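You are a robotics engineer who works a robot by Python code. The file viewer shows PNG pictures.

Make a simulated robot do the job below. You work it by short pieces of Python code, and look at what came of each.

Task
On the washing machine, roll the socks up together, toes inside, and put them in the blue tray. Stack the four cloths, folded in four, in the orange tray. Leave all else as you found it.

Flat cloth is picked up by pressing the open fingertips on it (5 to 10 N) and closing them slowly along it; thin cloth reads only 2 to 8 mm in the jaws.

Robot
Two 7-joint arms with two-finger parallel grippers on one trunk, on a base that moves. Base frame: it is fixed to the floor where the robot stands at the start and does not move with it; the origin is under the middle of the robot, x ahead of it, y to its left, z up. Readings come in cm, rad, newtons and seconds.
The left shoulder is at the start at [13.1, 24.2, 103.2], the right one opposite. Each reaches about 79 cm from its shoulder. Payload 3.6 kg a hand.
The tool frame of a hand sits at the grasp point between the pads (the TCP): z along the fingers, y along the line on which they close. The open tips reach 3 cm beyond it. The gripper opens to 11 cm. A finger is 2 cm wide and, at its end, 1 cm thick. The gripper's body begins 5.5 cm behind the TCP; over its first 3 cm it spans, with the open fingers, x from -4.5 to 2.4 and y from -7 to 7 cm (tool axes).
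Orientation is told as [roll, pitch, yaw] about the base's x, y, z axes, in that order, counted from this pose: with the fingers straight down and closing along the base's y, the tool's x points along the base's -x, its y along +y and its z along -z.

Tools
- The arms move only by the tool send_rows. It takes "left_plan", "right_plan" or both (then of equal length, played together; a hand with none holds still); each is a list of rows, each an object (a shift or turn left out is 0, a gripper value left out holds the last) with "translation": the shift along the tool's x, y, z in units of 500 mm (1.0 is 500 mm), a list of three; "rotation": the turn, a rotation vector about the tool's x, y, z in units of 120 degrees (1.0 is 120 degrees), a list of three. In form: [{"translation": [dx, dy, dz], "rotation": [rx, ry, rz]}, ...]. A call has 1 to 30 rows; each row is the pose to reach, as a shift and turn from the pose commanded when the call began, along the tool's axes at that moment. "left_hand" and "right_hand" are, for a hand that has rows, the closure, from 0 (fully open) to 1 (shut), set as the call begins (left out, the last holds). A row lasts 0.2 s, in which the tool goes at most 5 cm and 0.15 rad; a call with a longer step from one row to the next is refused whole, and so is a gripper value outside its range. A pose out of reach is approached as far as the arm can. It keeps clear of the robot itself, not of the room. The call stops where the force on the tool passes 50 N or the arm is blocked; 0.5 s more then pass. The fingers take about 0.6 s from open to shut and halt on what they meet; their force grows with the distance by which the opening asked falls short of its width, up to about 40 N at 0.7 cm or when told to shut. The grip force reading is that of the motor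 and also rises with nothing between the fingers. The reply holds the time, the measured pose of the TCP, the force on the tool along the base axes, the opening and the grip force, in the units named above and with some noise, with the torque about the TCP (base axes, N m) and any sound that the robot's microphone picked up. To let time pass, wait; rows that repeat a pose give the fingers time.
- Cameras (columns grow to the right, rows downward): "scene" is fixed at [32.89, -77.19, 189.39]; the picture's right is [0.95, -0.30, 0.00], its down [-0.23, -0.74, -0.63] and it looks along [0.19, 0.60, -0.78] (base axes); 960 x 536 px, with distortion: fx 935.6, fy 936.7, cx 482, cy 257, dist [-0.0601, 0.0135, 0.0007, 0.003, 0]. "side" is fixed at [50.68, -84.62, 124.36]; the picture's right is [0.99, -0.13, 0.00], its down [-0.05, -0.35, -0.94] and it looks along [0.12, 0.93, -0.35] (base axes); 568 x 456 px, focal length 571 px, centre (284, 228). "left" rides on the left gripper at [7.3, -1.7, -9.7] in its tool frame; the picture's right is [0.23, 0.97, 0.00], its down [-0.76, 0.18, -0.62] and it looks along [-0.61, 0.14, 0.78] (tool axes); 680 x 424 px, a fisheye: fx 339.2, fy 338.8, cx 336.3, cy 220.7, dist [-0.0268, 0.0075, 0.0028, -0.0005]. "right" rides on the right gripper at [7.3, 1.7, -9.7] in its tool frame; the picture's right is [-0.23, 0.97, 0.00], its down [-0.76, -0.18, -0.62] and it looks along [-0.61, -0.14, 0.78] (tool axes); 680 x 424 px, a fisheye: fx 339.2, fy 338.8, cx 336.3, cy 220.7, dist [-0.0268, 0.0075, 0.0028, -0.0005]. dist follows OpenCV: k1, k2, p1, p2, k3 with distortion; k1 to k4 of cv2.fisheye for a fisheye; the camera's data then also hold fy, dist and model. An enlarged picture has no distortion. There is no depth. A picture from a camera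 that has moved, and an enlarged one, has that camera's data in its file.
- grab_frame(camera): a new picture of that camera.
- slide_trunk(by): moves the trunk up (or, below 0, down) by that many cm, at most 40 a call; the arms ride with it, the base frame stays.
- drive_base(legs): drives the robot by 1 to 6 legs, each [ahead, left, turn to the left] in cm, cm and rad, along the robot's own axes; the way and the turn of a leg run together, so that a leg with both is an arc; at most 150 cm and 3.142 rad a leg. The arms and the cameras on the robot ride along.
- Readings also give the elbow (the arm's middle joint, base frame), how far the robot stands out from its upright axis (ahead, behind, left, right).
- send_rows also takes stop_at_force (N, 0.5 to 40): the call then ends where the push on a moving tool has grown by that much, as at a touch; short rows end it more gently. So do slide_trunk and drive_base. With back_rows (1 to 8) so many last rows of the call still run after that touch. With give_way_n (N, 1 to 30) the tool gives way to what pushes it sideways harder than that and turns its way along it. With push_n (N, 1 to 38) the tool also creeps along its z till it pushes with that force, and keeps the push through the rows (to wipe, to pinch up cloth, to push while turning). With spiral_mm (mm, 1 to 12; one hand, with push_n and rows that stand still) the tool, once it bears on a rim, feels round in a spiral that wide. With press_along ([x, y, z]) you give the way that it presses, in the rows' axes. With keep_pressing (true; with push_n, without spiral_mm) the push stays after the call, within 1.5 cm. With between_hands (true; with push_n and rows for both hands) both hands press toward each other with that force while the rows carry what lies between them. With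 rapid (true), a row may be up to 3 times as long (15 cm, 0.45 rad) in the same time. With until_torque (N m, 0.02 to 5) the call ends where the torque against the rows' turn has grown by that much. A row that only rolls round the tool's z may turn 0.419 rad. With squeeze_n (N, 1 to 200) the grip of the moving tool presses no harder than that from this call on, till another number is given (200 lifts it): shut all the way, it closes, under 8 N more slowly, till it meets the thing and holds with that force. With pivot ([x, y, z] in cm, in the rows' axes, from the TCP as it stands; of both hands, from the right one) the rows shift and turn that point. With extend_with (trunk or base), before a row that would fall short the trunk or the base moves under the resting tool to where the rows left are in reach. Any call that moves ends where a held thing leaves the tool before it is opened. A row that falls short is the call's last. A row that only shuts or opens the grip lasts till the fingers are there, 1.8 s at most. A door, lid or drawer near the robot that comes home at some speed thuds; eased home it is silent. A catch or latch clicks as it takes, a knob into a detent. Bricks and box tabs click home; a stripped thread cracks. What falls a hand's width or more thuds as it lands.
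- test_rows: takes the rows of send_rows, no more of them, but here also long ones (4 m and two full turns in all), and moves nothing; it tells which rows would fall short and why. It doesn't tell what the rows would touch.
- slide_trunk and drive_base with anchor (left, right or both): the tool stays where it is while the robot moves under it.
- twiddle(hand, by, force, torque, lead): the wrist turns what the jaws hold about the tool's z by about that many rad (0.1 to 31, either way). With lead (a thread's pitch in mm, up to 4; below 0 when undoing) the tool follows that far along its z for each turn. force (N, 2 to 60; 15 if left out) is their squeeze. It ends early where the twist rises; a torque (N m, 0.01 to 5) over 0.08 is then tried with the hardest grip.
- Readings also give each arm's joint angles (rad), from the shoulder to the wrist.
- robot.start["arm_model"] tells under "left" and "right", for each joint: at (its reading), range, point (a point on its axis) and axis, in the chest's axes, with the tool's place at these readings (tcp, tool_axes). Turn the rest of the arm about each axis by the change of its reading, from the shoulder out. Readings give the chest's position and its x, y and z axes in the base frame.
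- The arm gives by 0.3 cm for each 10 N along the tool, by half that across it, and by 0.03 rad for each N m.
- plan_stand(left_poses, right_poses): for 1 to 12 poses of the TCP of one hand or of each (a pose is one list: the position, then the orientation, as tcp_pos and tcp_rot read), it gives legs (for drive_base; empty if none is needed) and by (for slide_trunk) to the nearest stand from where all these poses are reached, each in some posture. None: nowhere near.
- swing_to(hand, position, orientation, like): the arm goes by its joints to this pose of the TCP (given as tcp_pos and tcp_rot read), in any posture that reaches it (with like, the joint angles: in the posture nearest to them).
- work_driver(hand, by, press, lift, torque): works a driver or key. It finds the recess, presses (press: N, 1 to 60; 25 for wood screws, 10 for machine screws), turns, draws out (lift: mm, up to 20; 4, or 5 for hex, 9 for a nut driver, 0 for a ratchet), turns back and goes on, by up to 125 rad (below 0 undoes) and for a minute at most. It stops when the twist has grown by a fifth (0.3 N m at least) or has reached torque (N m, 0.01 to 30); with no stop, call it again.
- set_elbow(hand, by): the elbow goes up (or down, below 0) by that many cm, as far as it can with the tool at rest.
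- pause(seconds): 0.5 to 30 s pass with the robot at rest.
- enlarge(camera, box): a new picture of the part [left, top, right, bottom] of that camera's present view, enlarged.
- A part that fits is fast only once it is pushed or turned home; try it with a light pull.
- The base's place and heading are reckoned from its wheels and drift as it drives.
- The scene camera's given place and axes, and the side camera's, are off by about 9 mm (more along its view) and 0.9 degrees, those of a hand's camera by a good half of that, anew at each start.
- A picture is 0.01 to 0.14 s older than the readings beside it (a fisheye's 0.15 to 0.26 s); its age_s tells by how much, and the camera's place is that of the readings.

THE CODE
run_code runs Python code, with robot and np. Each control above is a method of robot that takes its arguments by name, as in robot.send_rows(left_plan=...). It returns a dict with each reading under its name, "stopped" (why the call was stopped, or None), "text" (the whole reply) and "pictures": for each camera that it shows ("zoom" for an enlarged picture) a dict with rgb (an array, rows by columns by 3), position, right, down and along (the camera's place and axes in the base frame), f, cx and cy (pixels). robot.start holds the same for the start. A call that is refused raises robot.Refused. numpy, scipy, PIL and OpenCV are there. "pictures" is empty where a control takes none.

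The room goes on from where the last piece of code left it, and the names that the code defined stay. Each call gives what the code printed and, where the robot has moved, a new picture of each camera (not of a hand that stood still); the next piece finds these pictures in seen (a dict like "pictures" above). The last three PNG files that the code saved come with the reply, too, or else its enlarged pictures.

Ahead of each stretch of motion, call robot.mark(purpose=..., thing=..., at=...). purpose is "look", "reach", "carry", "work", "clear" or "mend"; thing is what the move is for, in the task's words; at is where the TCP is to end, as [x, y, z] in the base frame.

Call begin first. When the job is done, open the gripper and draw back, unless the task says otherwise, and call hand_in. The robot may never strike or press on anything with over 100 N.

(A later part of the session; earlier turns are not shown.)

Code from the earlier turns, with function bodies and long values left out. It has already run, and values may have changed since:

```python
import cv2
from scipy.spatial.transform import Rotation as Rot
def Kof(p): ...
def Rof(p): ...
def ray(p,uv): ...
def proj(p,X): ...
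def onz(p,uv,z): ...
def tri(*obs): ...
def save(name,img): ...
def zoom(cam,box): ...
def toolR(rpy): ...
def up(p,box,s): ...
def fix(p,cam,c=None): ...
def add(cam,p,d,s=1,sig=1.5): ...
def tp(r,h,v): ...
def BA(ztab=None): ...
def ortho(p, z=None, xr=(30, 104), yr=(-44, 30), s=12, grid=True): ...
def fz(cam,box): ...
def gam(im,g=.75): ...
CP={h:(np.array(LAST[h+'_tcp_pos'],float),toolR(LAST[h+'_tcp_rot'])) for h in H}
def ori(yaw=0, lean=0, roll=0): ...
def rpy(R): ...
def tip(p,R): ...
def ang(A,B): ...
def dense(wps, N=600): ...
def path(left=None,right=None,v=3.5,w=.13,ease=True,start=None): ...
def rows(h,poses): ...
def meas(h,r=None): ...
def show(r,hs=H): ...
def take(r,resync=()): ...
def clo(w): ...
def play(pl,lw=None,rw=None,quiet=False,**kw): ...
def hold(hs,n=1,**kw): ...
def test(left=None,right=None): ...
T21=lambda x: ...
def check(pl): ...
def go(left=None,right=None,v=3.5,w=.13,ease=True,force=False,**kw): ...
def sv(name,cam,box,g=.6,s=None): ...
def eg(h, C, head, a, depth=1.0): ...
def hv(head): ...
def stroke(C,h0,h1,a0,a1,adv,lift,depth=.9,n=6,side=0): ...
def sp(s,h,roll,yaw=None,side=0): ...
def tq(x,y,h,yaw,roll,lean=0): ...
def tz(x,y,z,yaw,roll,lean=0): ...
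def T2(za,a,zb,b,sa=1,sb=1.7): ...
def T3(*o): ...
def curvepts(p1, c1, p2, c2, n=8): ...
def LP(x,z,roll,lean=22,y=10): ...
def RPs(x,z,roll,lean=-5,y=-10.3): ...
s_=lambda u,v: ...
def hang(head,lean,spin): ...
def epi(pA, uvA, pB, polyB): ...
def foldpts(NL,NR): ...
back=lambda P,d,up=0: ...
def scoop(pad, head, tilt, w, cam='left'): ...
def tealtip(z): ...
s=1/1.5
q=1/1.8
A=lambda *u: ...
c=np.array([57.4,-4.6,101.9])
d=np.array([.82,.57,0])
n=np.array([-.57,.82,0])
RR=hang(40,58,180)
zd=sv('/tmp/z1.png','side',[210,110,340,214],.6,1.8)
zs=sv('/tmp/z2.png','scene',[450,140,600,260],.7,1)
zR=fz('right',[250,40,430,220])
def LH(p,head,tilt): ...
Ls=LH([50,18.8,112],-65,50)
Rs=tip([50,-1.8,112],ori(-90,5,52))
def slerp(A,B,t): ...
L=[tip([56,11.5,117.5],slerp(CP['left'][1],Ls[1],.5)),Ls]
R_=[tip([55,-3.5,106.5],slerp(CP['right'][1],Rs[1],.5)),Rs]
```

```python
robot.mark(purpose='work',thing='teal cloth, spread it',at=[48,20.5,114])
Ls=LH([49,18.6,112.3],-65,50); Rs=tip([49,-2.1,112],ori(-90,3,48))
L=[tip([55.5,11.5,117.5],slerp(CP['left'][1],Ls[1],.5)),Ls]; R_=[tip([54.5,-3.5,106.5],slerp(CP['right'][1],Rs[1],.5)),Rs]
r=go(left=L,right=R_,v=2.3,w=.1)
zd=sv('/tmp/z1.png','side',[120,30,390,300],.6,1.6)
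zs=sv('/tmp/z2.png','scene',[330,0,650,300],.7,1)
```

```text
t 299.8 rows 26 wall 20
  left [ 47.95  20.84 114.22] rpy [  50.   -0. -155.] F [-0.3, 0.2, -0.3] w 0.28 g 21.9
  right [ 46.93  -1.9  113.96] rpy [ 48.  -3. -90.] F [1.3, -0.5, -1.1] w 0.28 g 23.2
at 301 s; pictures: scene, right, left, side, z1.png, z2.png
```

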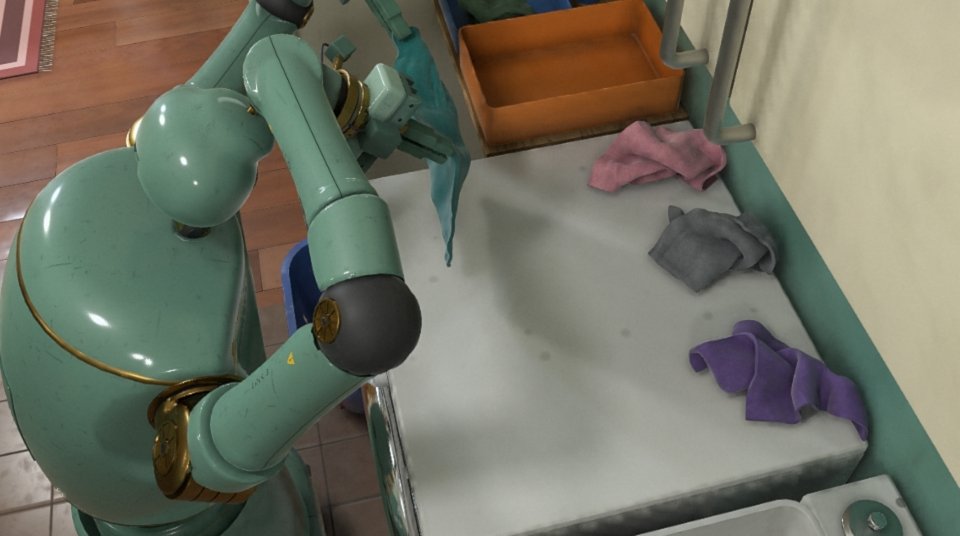

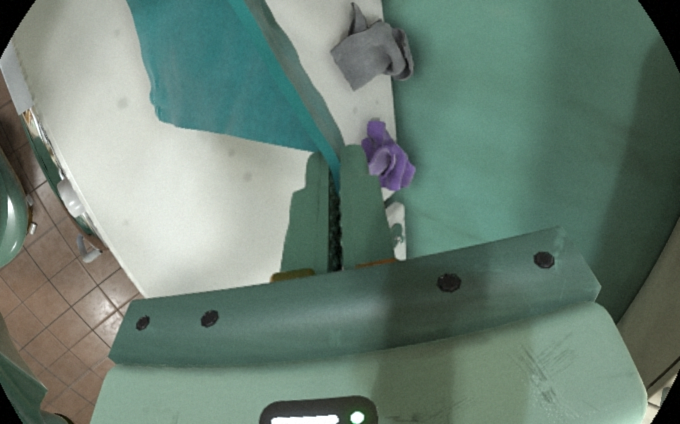

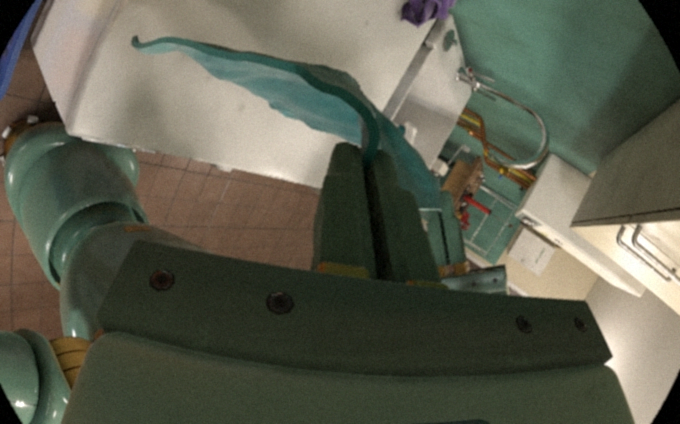

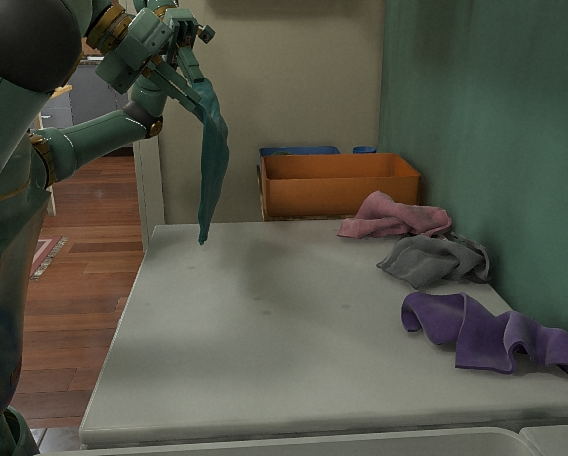

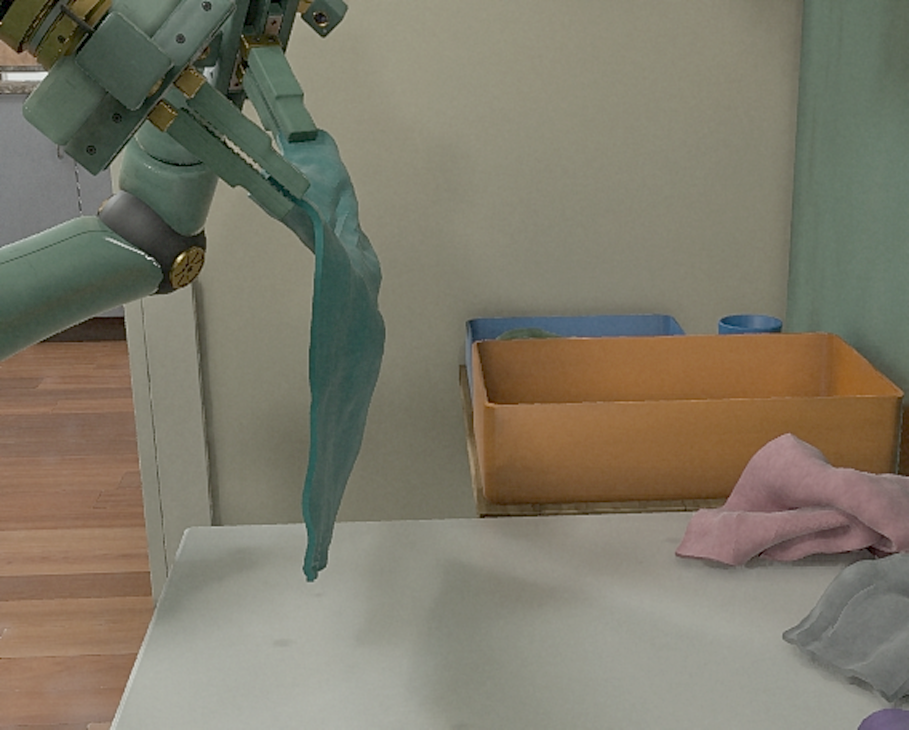

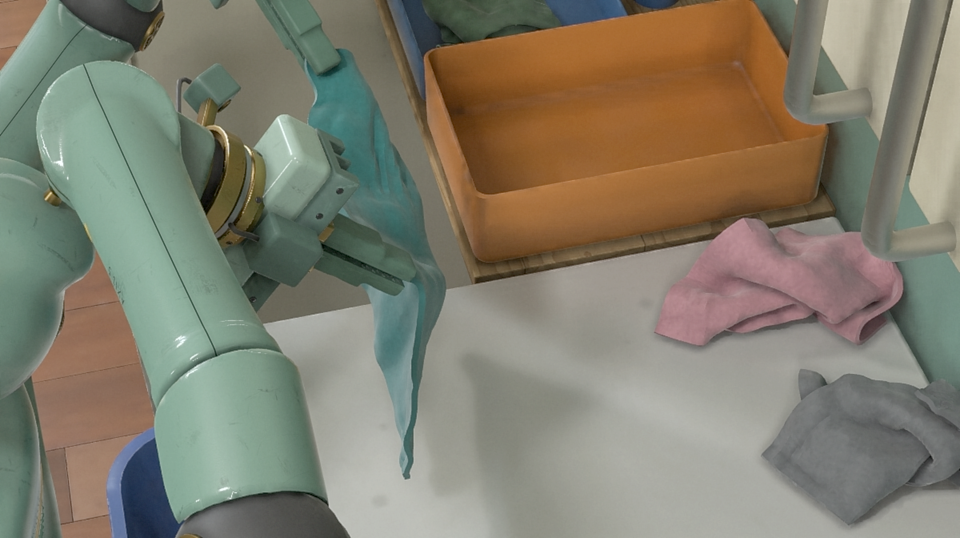

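```python
robot.mark(purpose='work',thing='teal cloth, lay it out for the first fold',at=[64.5,20.5,95.5])
L=[LH([52,18.8,107],-70,46),LH([56.5,18.8,101.3],-76,42),LH([61.3,18.8,96.3],-82,38),LH([64.8,18.8,93],-86,35)]
R_=[RPs(52.5,106.8,39,2,-2.4),RPs(57.3,100.8,29,0,-2.4),RPs(62.3,95.3,18,-3,-2.4),RPs(66,91.6,10,-5,-2.4)]
r=go(left=L,right=R_,v=2.5,w=.1)
zd=sv('/tmp/z1.png','side',[150,130,380,310],.6,1.8)
zs=sv('/tmp/z2.png','scene',[370,100,660,330],.7,1)
save('/tmp/z3.png',gam(ortho(zs,85.2,(40,72),(-12,28),22),.7))
```

```text
t 303.5 rows 12 wall 11
  left [64.63 20.53 95.4 ] rpy [  35.    0. -176.] F [-0.2, -0.5, -0.3] w 0.28 g 22.1
  right [65.57 -2.65 94.45] rpy [ 10.   5. -90.] F [0.2, -0.2, -0.2] w 0.28 g 22.9
at 304 s; pictures: scene, right, left, side, z1.png, z2.png, z3.png
```

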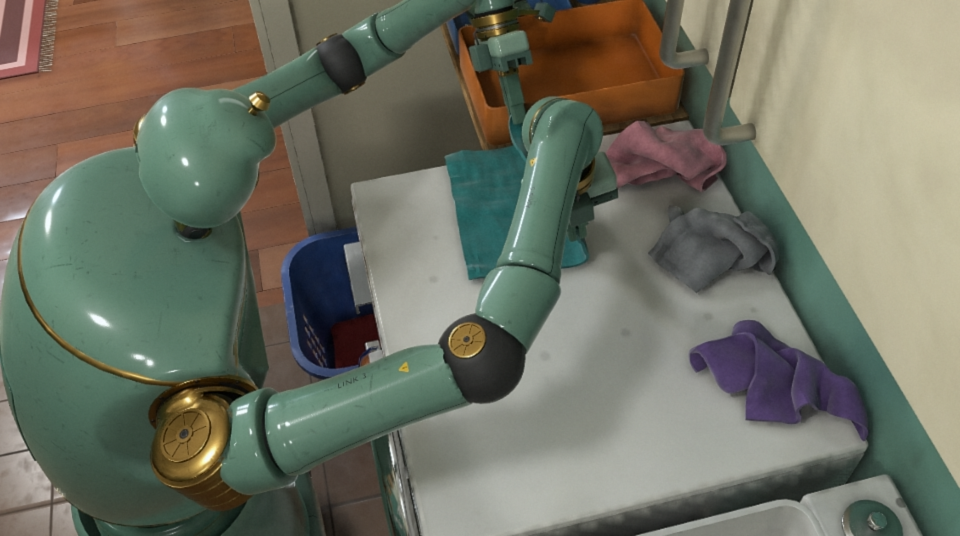

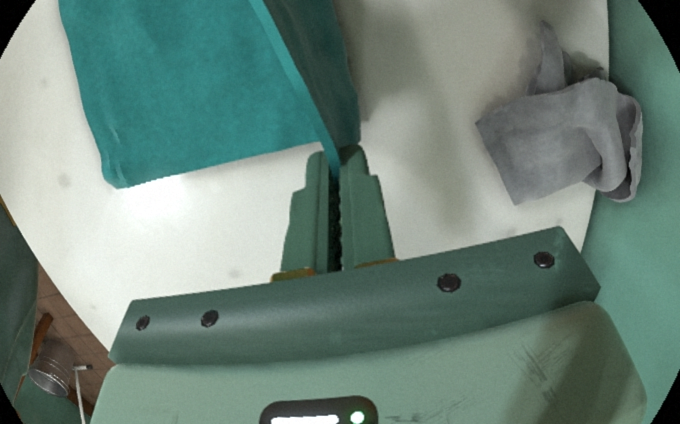

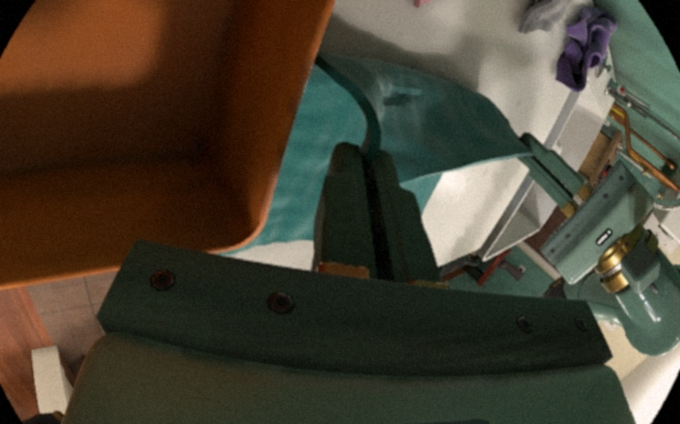

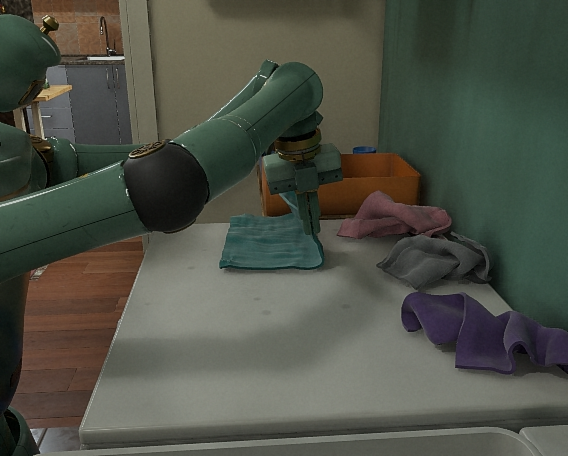

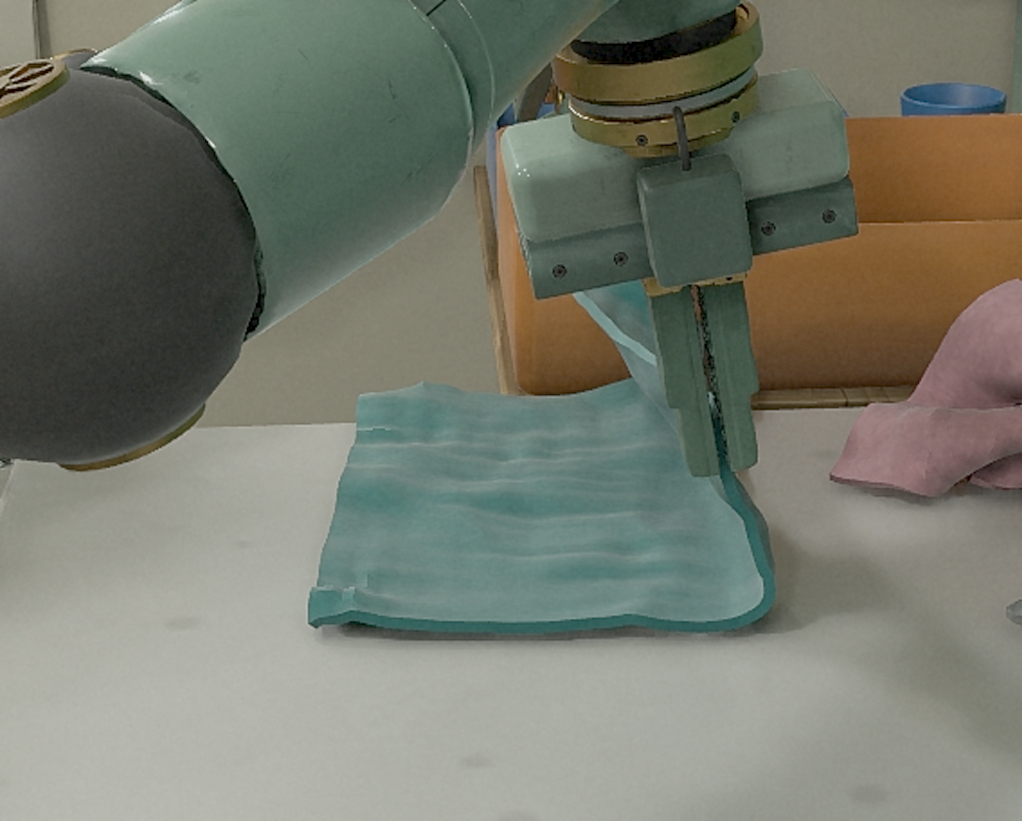

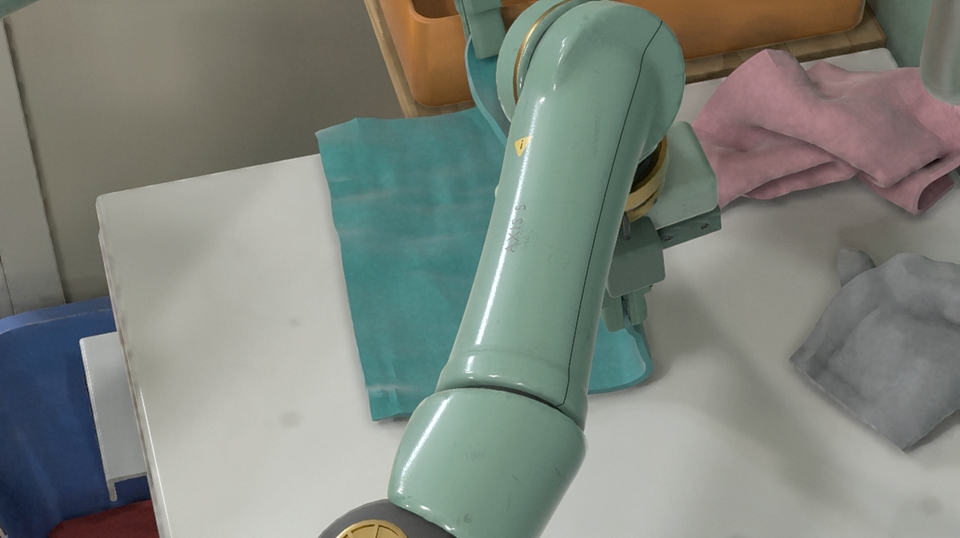

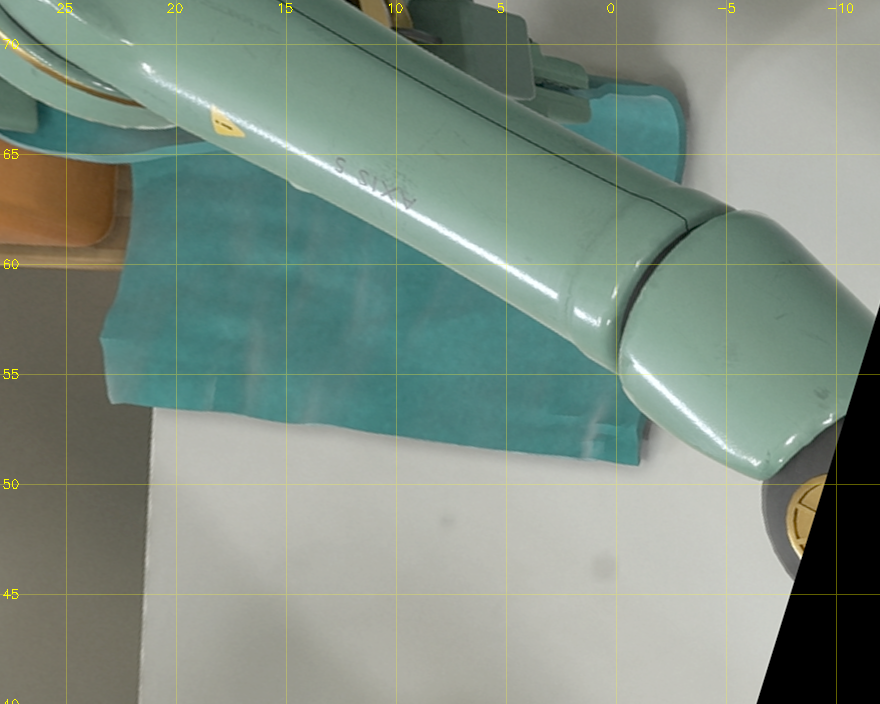

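```python
robot.mark(purpose='work',thing='teal cloth, first fold',at=[54.2,23.2,88.8])
fl,fr,a=foldpts((53.6,22.9),(50.9,-1.0)); print(a)
L=[LH(fl(10,2.5,9.8),-84,38),LH(fl(5,2.2,6.8),-80,46),LH(fl(1.3,2.0,2.1),-76,54)]
R_=[tip(fr(12.2,.3,9.4),ori(-90+a*.6,-5,20)),tip(fr(6.4,.5,6.7),ori(-90+a,-5,32)),tip(fr(2.2,.6,2.2),ori(-90+a,-4,41))]
for l,rr in zip(L,R_): print(np.linalg.norm((l[0]+3*l[1][:,2])-(rr[0]+3*rr[1][:,2])).round(2))
r=go(left=L,right=R_,v=2.2,w=.1)
zd=sv('/tmp/z1.png','side',[180,150,360,300],.6,1.8)
zs=sv('/tmp/z2.png','scene',[390,100,650,310],.7,1)
save('/tmp/z3.png',gam(ortho(zs,85.3,(44,72),(-10,28),24),.7))
```

```text
-6.445418036259695
21.37
21.4
21.47
t 306.2 rows 10 wall 10
  left [54.04 23.23 88.74] rpy [  54.   -0. -166.] F [-0.1, 0.4, -0.2] w 0.28 g 22.2
  right [51.18 -0.67 89.2 ] rpy [ 41.   4. -96.] F [1.2, -1.0, -0.6] w 0.28 g 22.5
at 306 s; pictures: scene, right, left, side, z1.png, z2.png, z3.png
```

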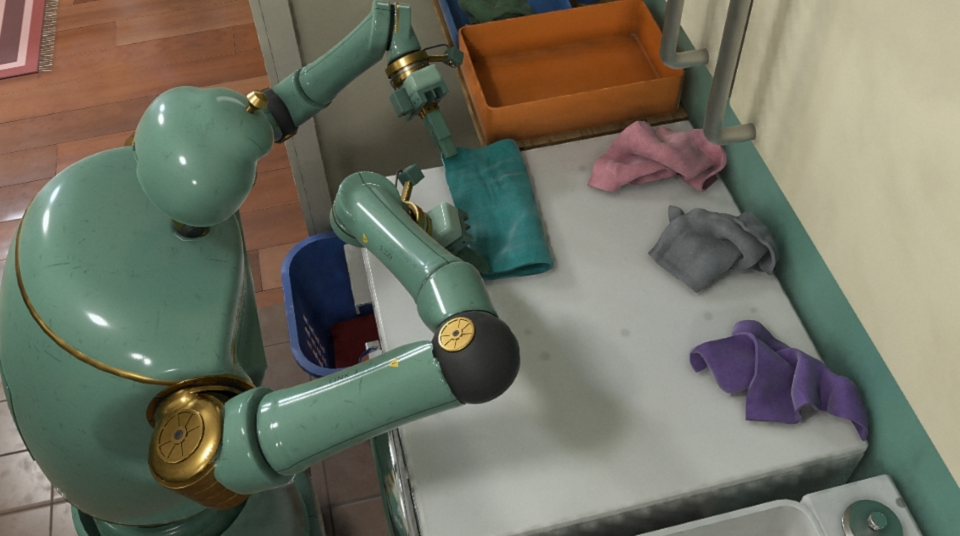

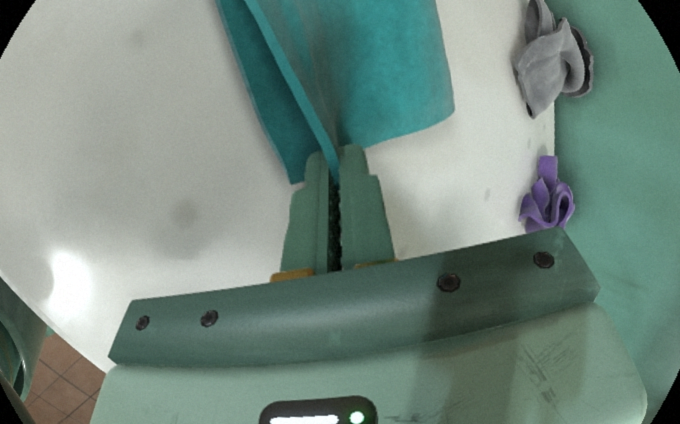

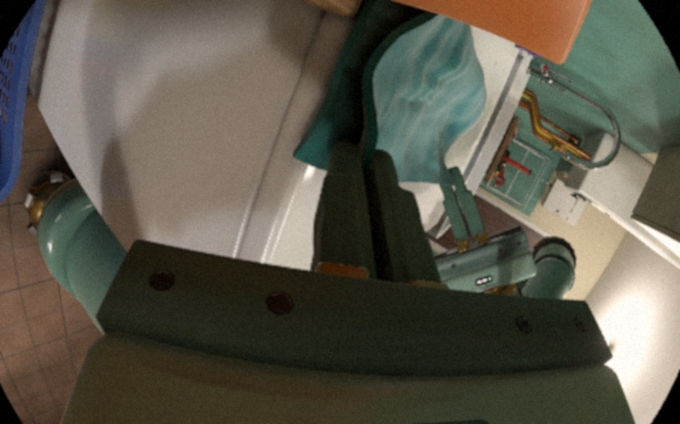

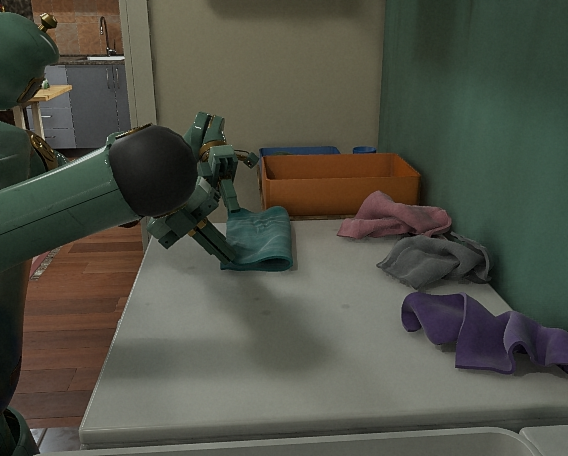

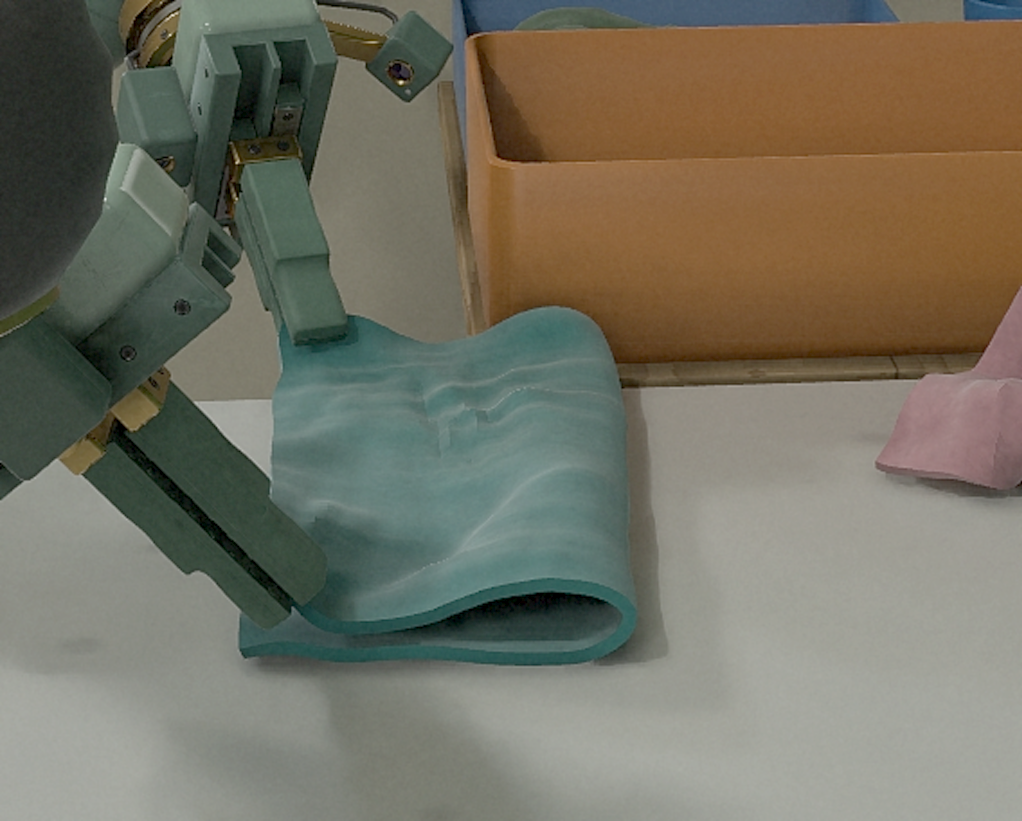

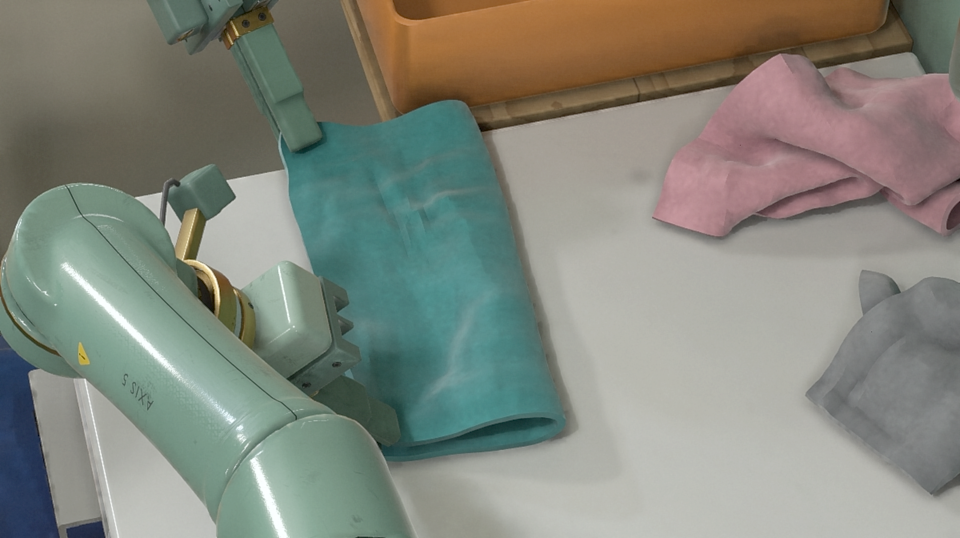

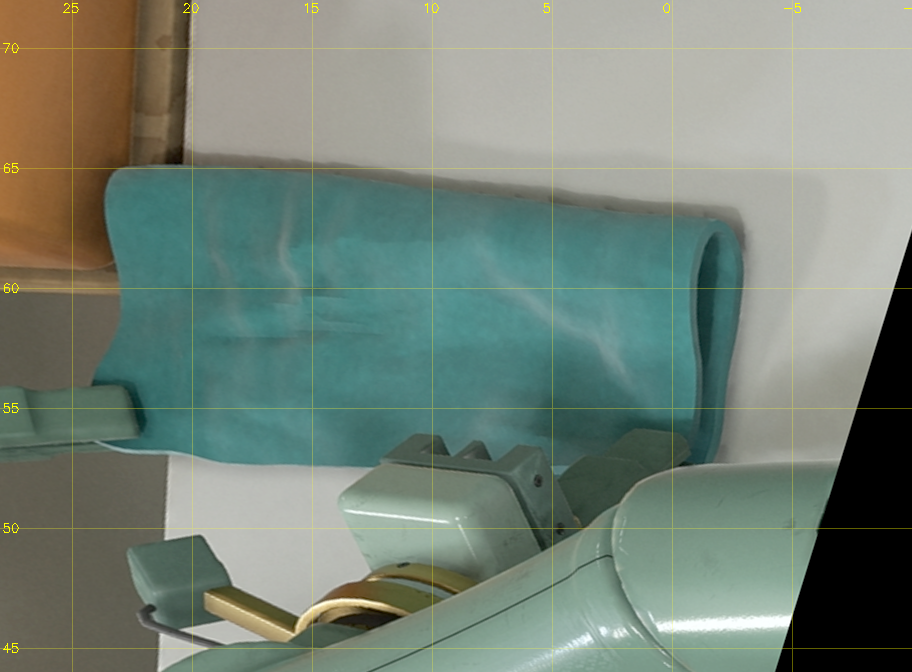

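```python
pL=fix(robot.grab_frame(camera='left')['pictures']['left'],'left'); pR=fix(robot.grab_frame(camera='right')['pictures']['right'],'right')
print(tri((zd,A(243,652)/1.8),(pR,(290,183))), onz(pL,(295,157),84.9))
robot.mark(purpose='clear',thing='teal cloth',at=[48.5,-0.5,93.5])
Lp=LH(fl(1.4,1.9,2.3),-76,54); Rp=tip(fr(2.0,.2,2.4),ori(-90+a,-4,41))
play({'left':[Lp]*2,'right':[Rp]*2},lw=2.6,rw=2.6,squeeze_n=200)
r=go(left=[back(Lp,4.5,.3)],right=[back(Rp,4.5,.5)],v=2.5,lw=4.5,rw=4.5)
zd=sv('/tmp/z1.png','side',[180,150,360,300],.6,1.8)
zs=sv('/tmp/z2.png','scene',[390,100,650,310],.7,1)
pR=fix(robot.grab_frame(camera='right')['pictures']['right'],'right'); save('/tmp/z3.png',gam(ortho(pR,85.5,(44,70),(-8,26),26),.7))
```

```text
(array([51.26, -0.84, 85.04]), array([0.17, 0.17])) [[54.16 22.47 84.9 ]]
t 307.0 rows 2 wall 3
  left [54.14 23.31 88.9 ] rpy [  54.    0. -166.] F [-0.3, 0.0, -0.4] w 2.6 g 0.0
  right [50.96 -1.06 89.55] rpy [ 41.   4. -96.] F [1.0, -0.5, -0.9] w 2.57 g 0.0
t 308.1 rows 3 wall 2
  left [53.26 26.83 91.91] rpy [  54.    0. -166.] F [0.2, 0.0, -0.4] w 4.5 g 0.1
  right [48.06 -0.98 93.41] rpy [ 41.   4. -96.] F [1.2, -0.5, -0.9] w 4.46 g 0.2
at 308 s; pictures: scene, right, left, side, z1.png, z2.png, z3.png
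```

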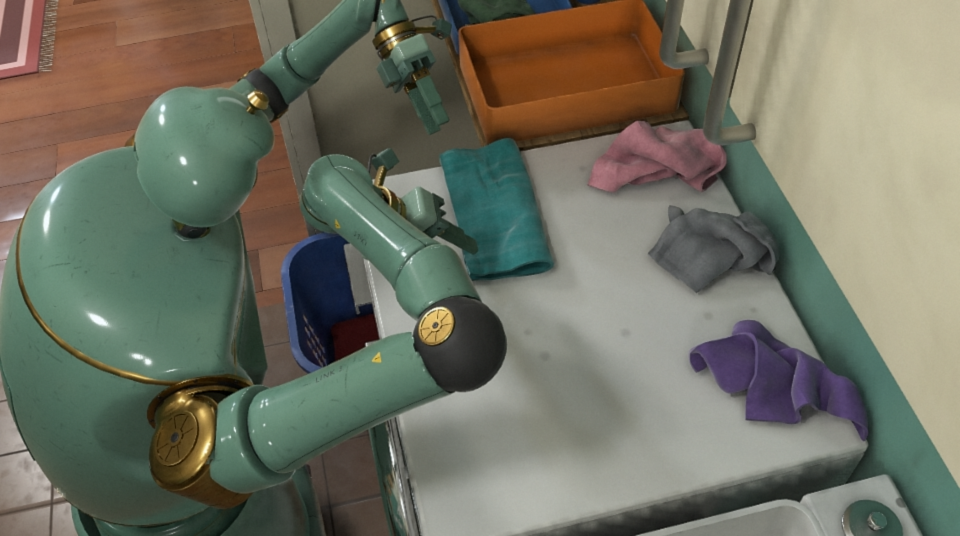

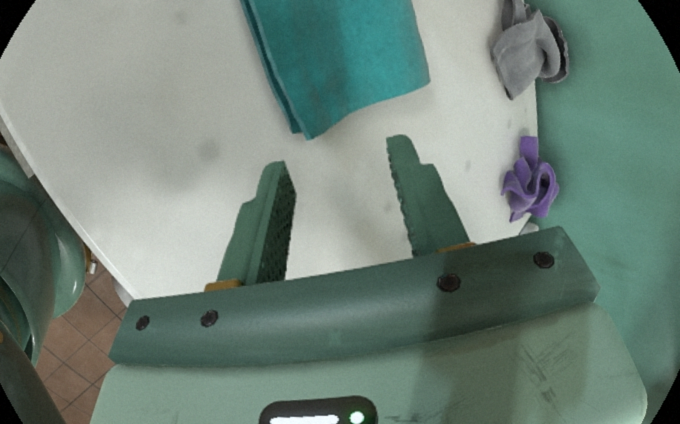

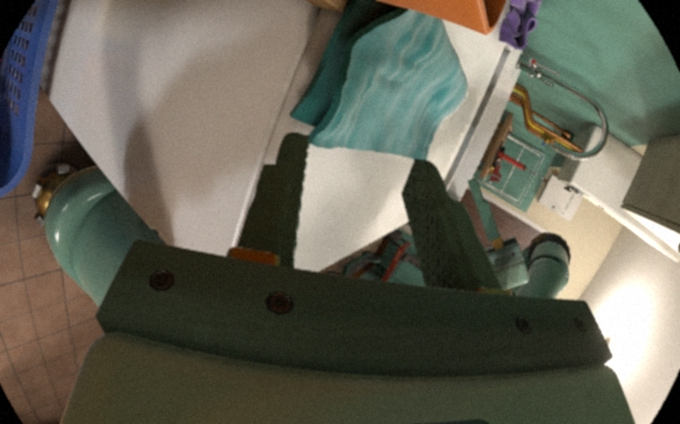

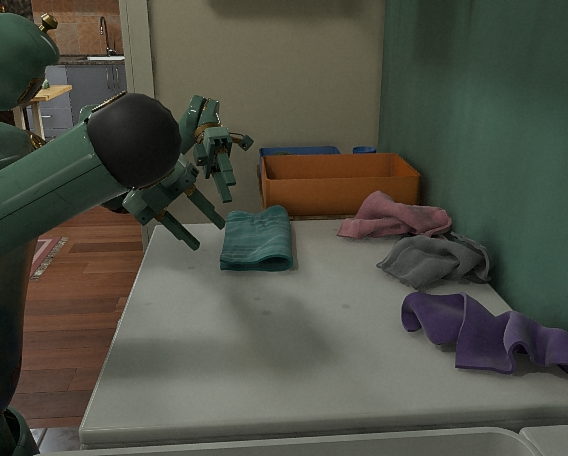

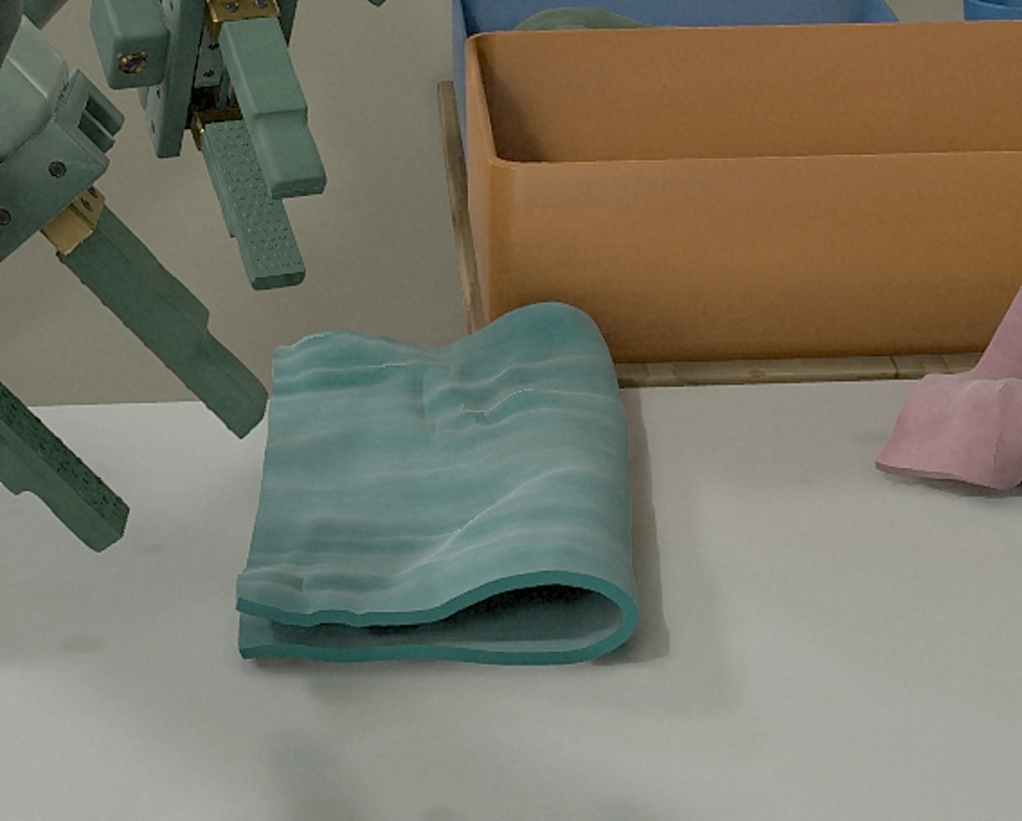

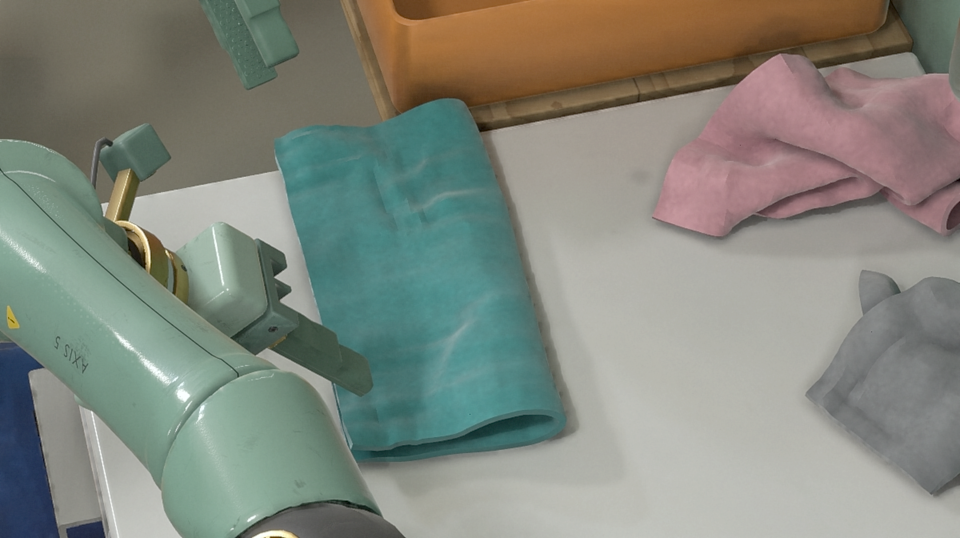

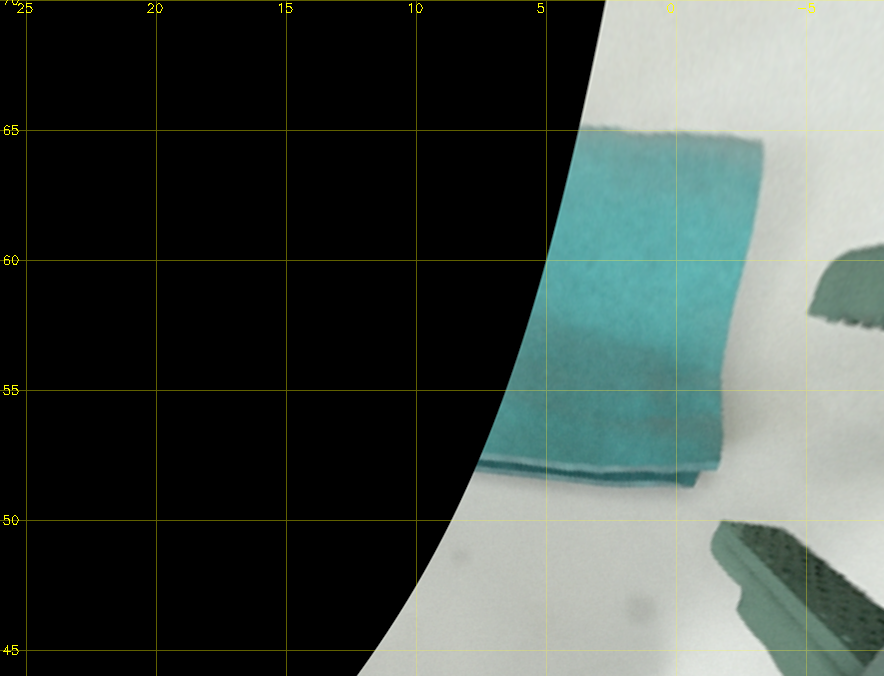

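```python
robot.mark(purpose='reach',thing='teal cloth, right end of the strip',at=[55,-0.3,88.3])
Rg=ori(-7,0,6); G=np.array([55.0,-0.1])
L=[tip([53.5,21,93],slerp(CP['left'][1],ori(-90,8,0),.65)),tip([54,12,93.5],ori(-75,8,3)),tip([54.8,2,90.5],ori(-20,2,5)),tip([*G,88],Rg),tip([*G,85.9],Rg)]
R_=[tip([48,-11,95],ori(-105,0,34)),tip([45,-22,96.5],ori(-125,-12,22)),tip([44,-27,96.5],ori(-140,-20,12)),tip([43.5,-28,96.5],ori(-144,-22,8)),tip([43.2,-28.3,96.5],ori(-146,-23,6))]
r=go(left=L,right=R_,v=3.8,w=.145,lw=4.4)
r=play({'left':[tip([*G,85.35],Rg)]*3},push_n=6)
zd=sv('/tmp/z1.png','side',[190,190,320,294],.6,1.8)
zA=fz('left',[200,0,520,260]); save('/tmp/z3.png',gam(cv2.resize(zA['rgb'],None,fx=1.4,fy=1.4),.6))
```

```text
t 312.9 rows 22 wall 5
  left [54.83 -0.35 88.93] rpy [ 6. -0. -7.] F [-0.3, 0.1, 0.5] w 4.5 g 0.1
  right [ 42.15 -28.78  99.39] rpy [   6.   23. -146.] F [0.7, -0.2, -0.3] w 4.46 g 0.0
t 313.6 rows 3 wall 2
  left [54.81 -0.36 88.13] rpy [ 6. -0. -7.] F [1.1, -0.3, 4.5] w 4.5 g 0.2
at 314 s; pictures: scene, right, left, side, z1.png, z3.png
```

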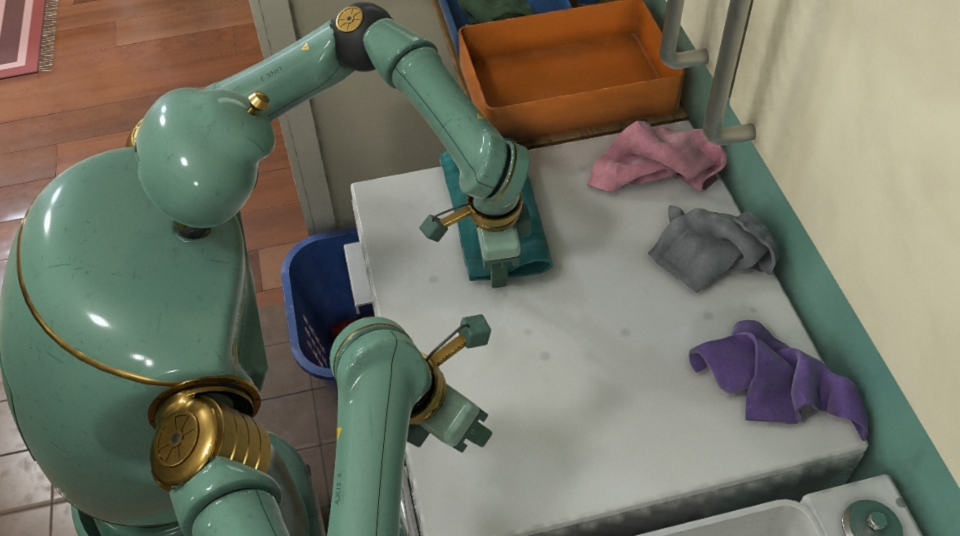

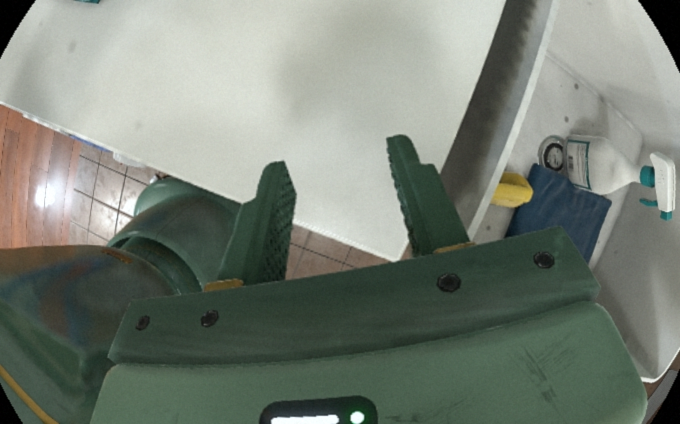

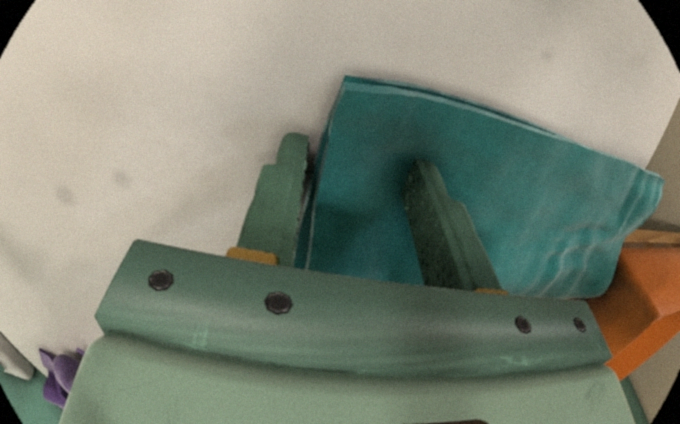

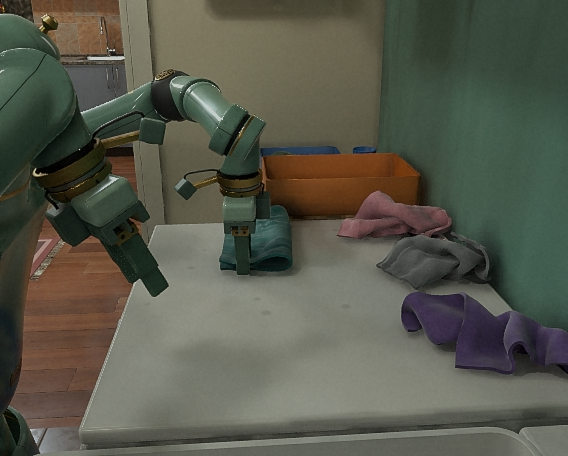

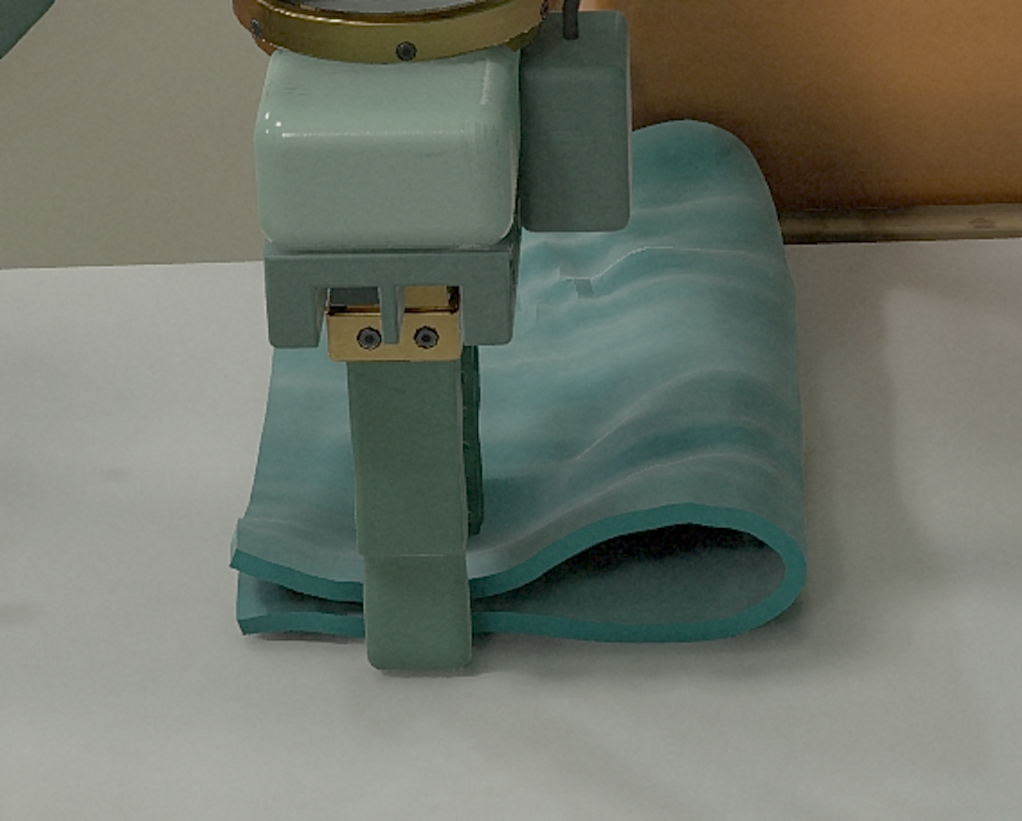

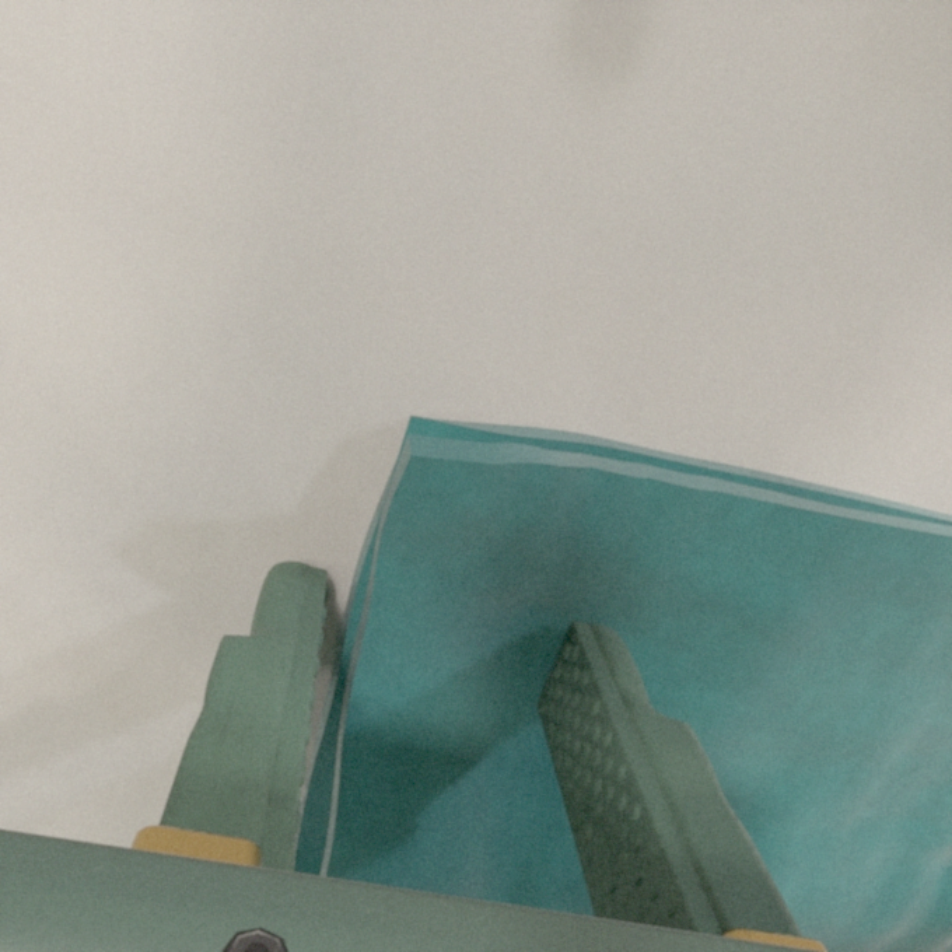

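```python
r=hold(['left'],5,lw=0,push_n=6,squeeze_n=22)
zd=sv('/tmp/z1.png','side',[190,190,320,294],.6,1.6)
zA=fz('left',[250,30,490,230]); save('/tmp/z3.png',gam(cv2.resize(zA['rgb'],None,fx=1.3,fy=1.3),.6))
zs=sv('/tmp/z2.png','scene',[390,100,650,310],.7,1)
```

```text
t 316.4 rows 5 wall 9
  left [54.83 -0.35 88.22] rpy [ 6. -0. -7.] F [-0.2, 1.7, 6.4] w 1.3 g 19.8
at 316 s; pictures: scene, left, side, z1.png, z3.png, z2.png
```

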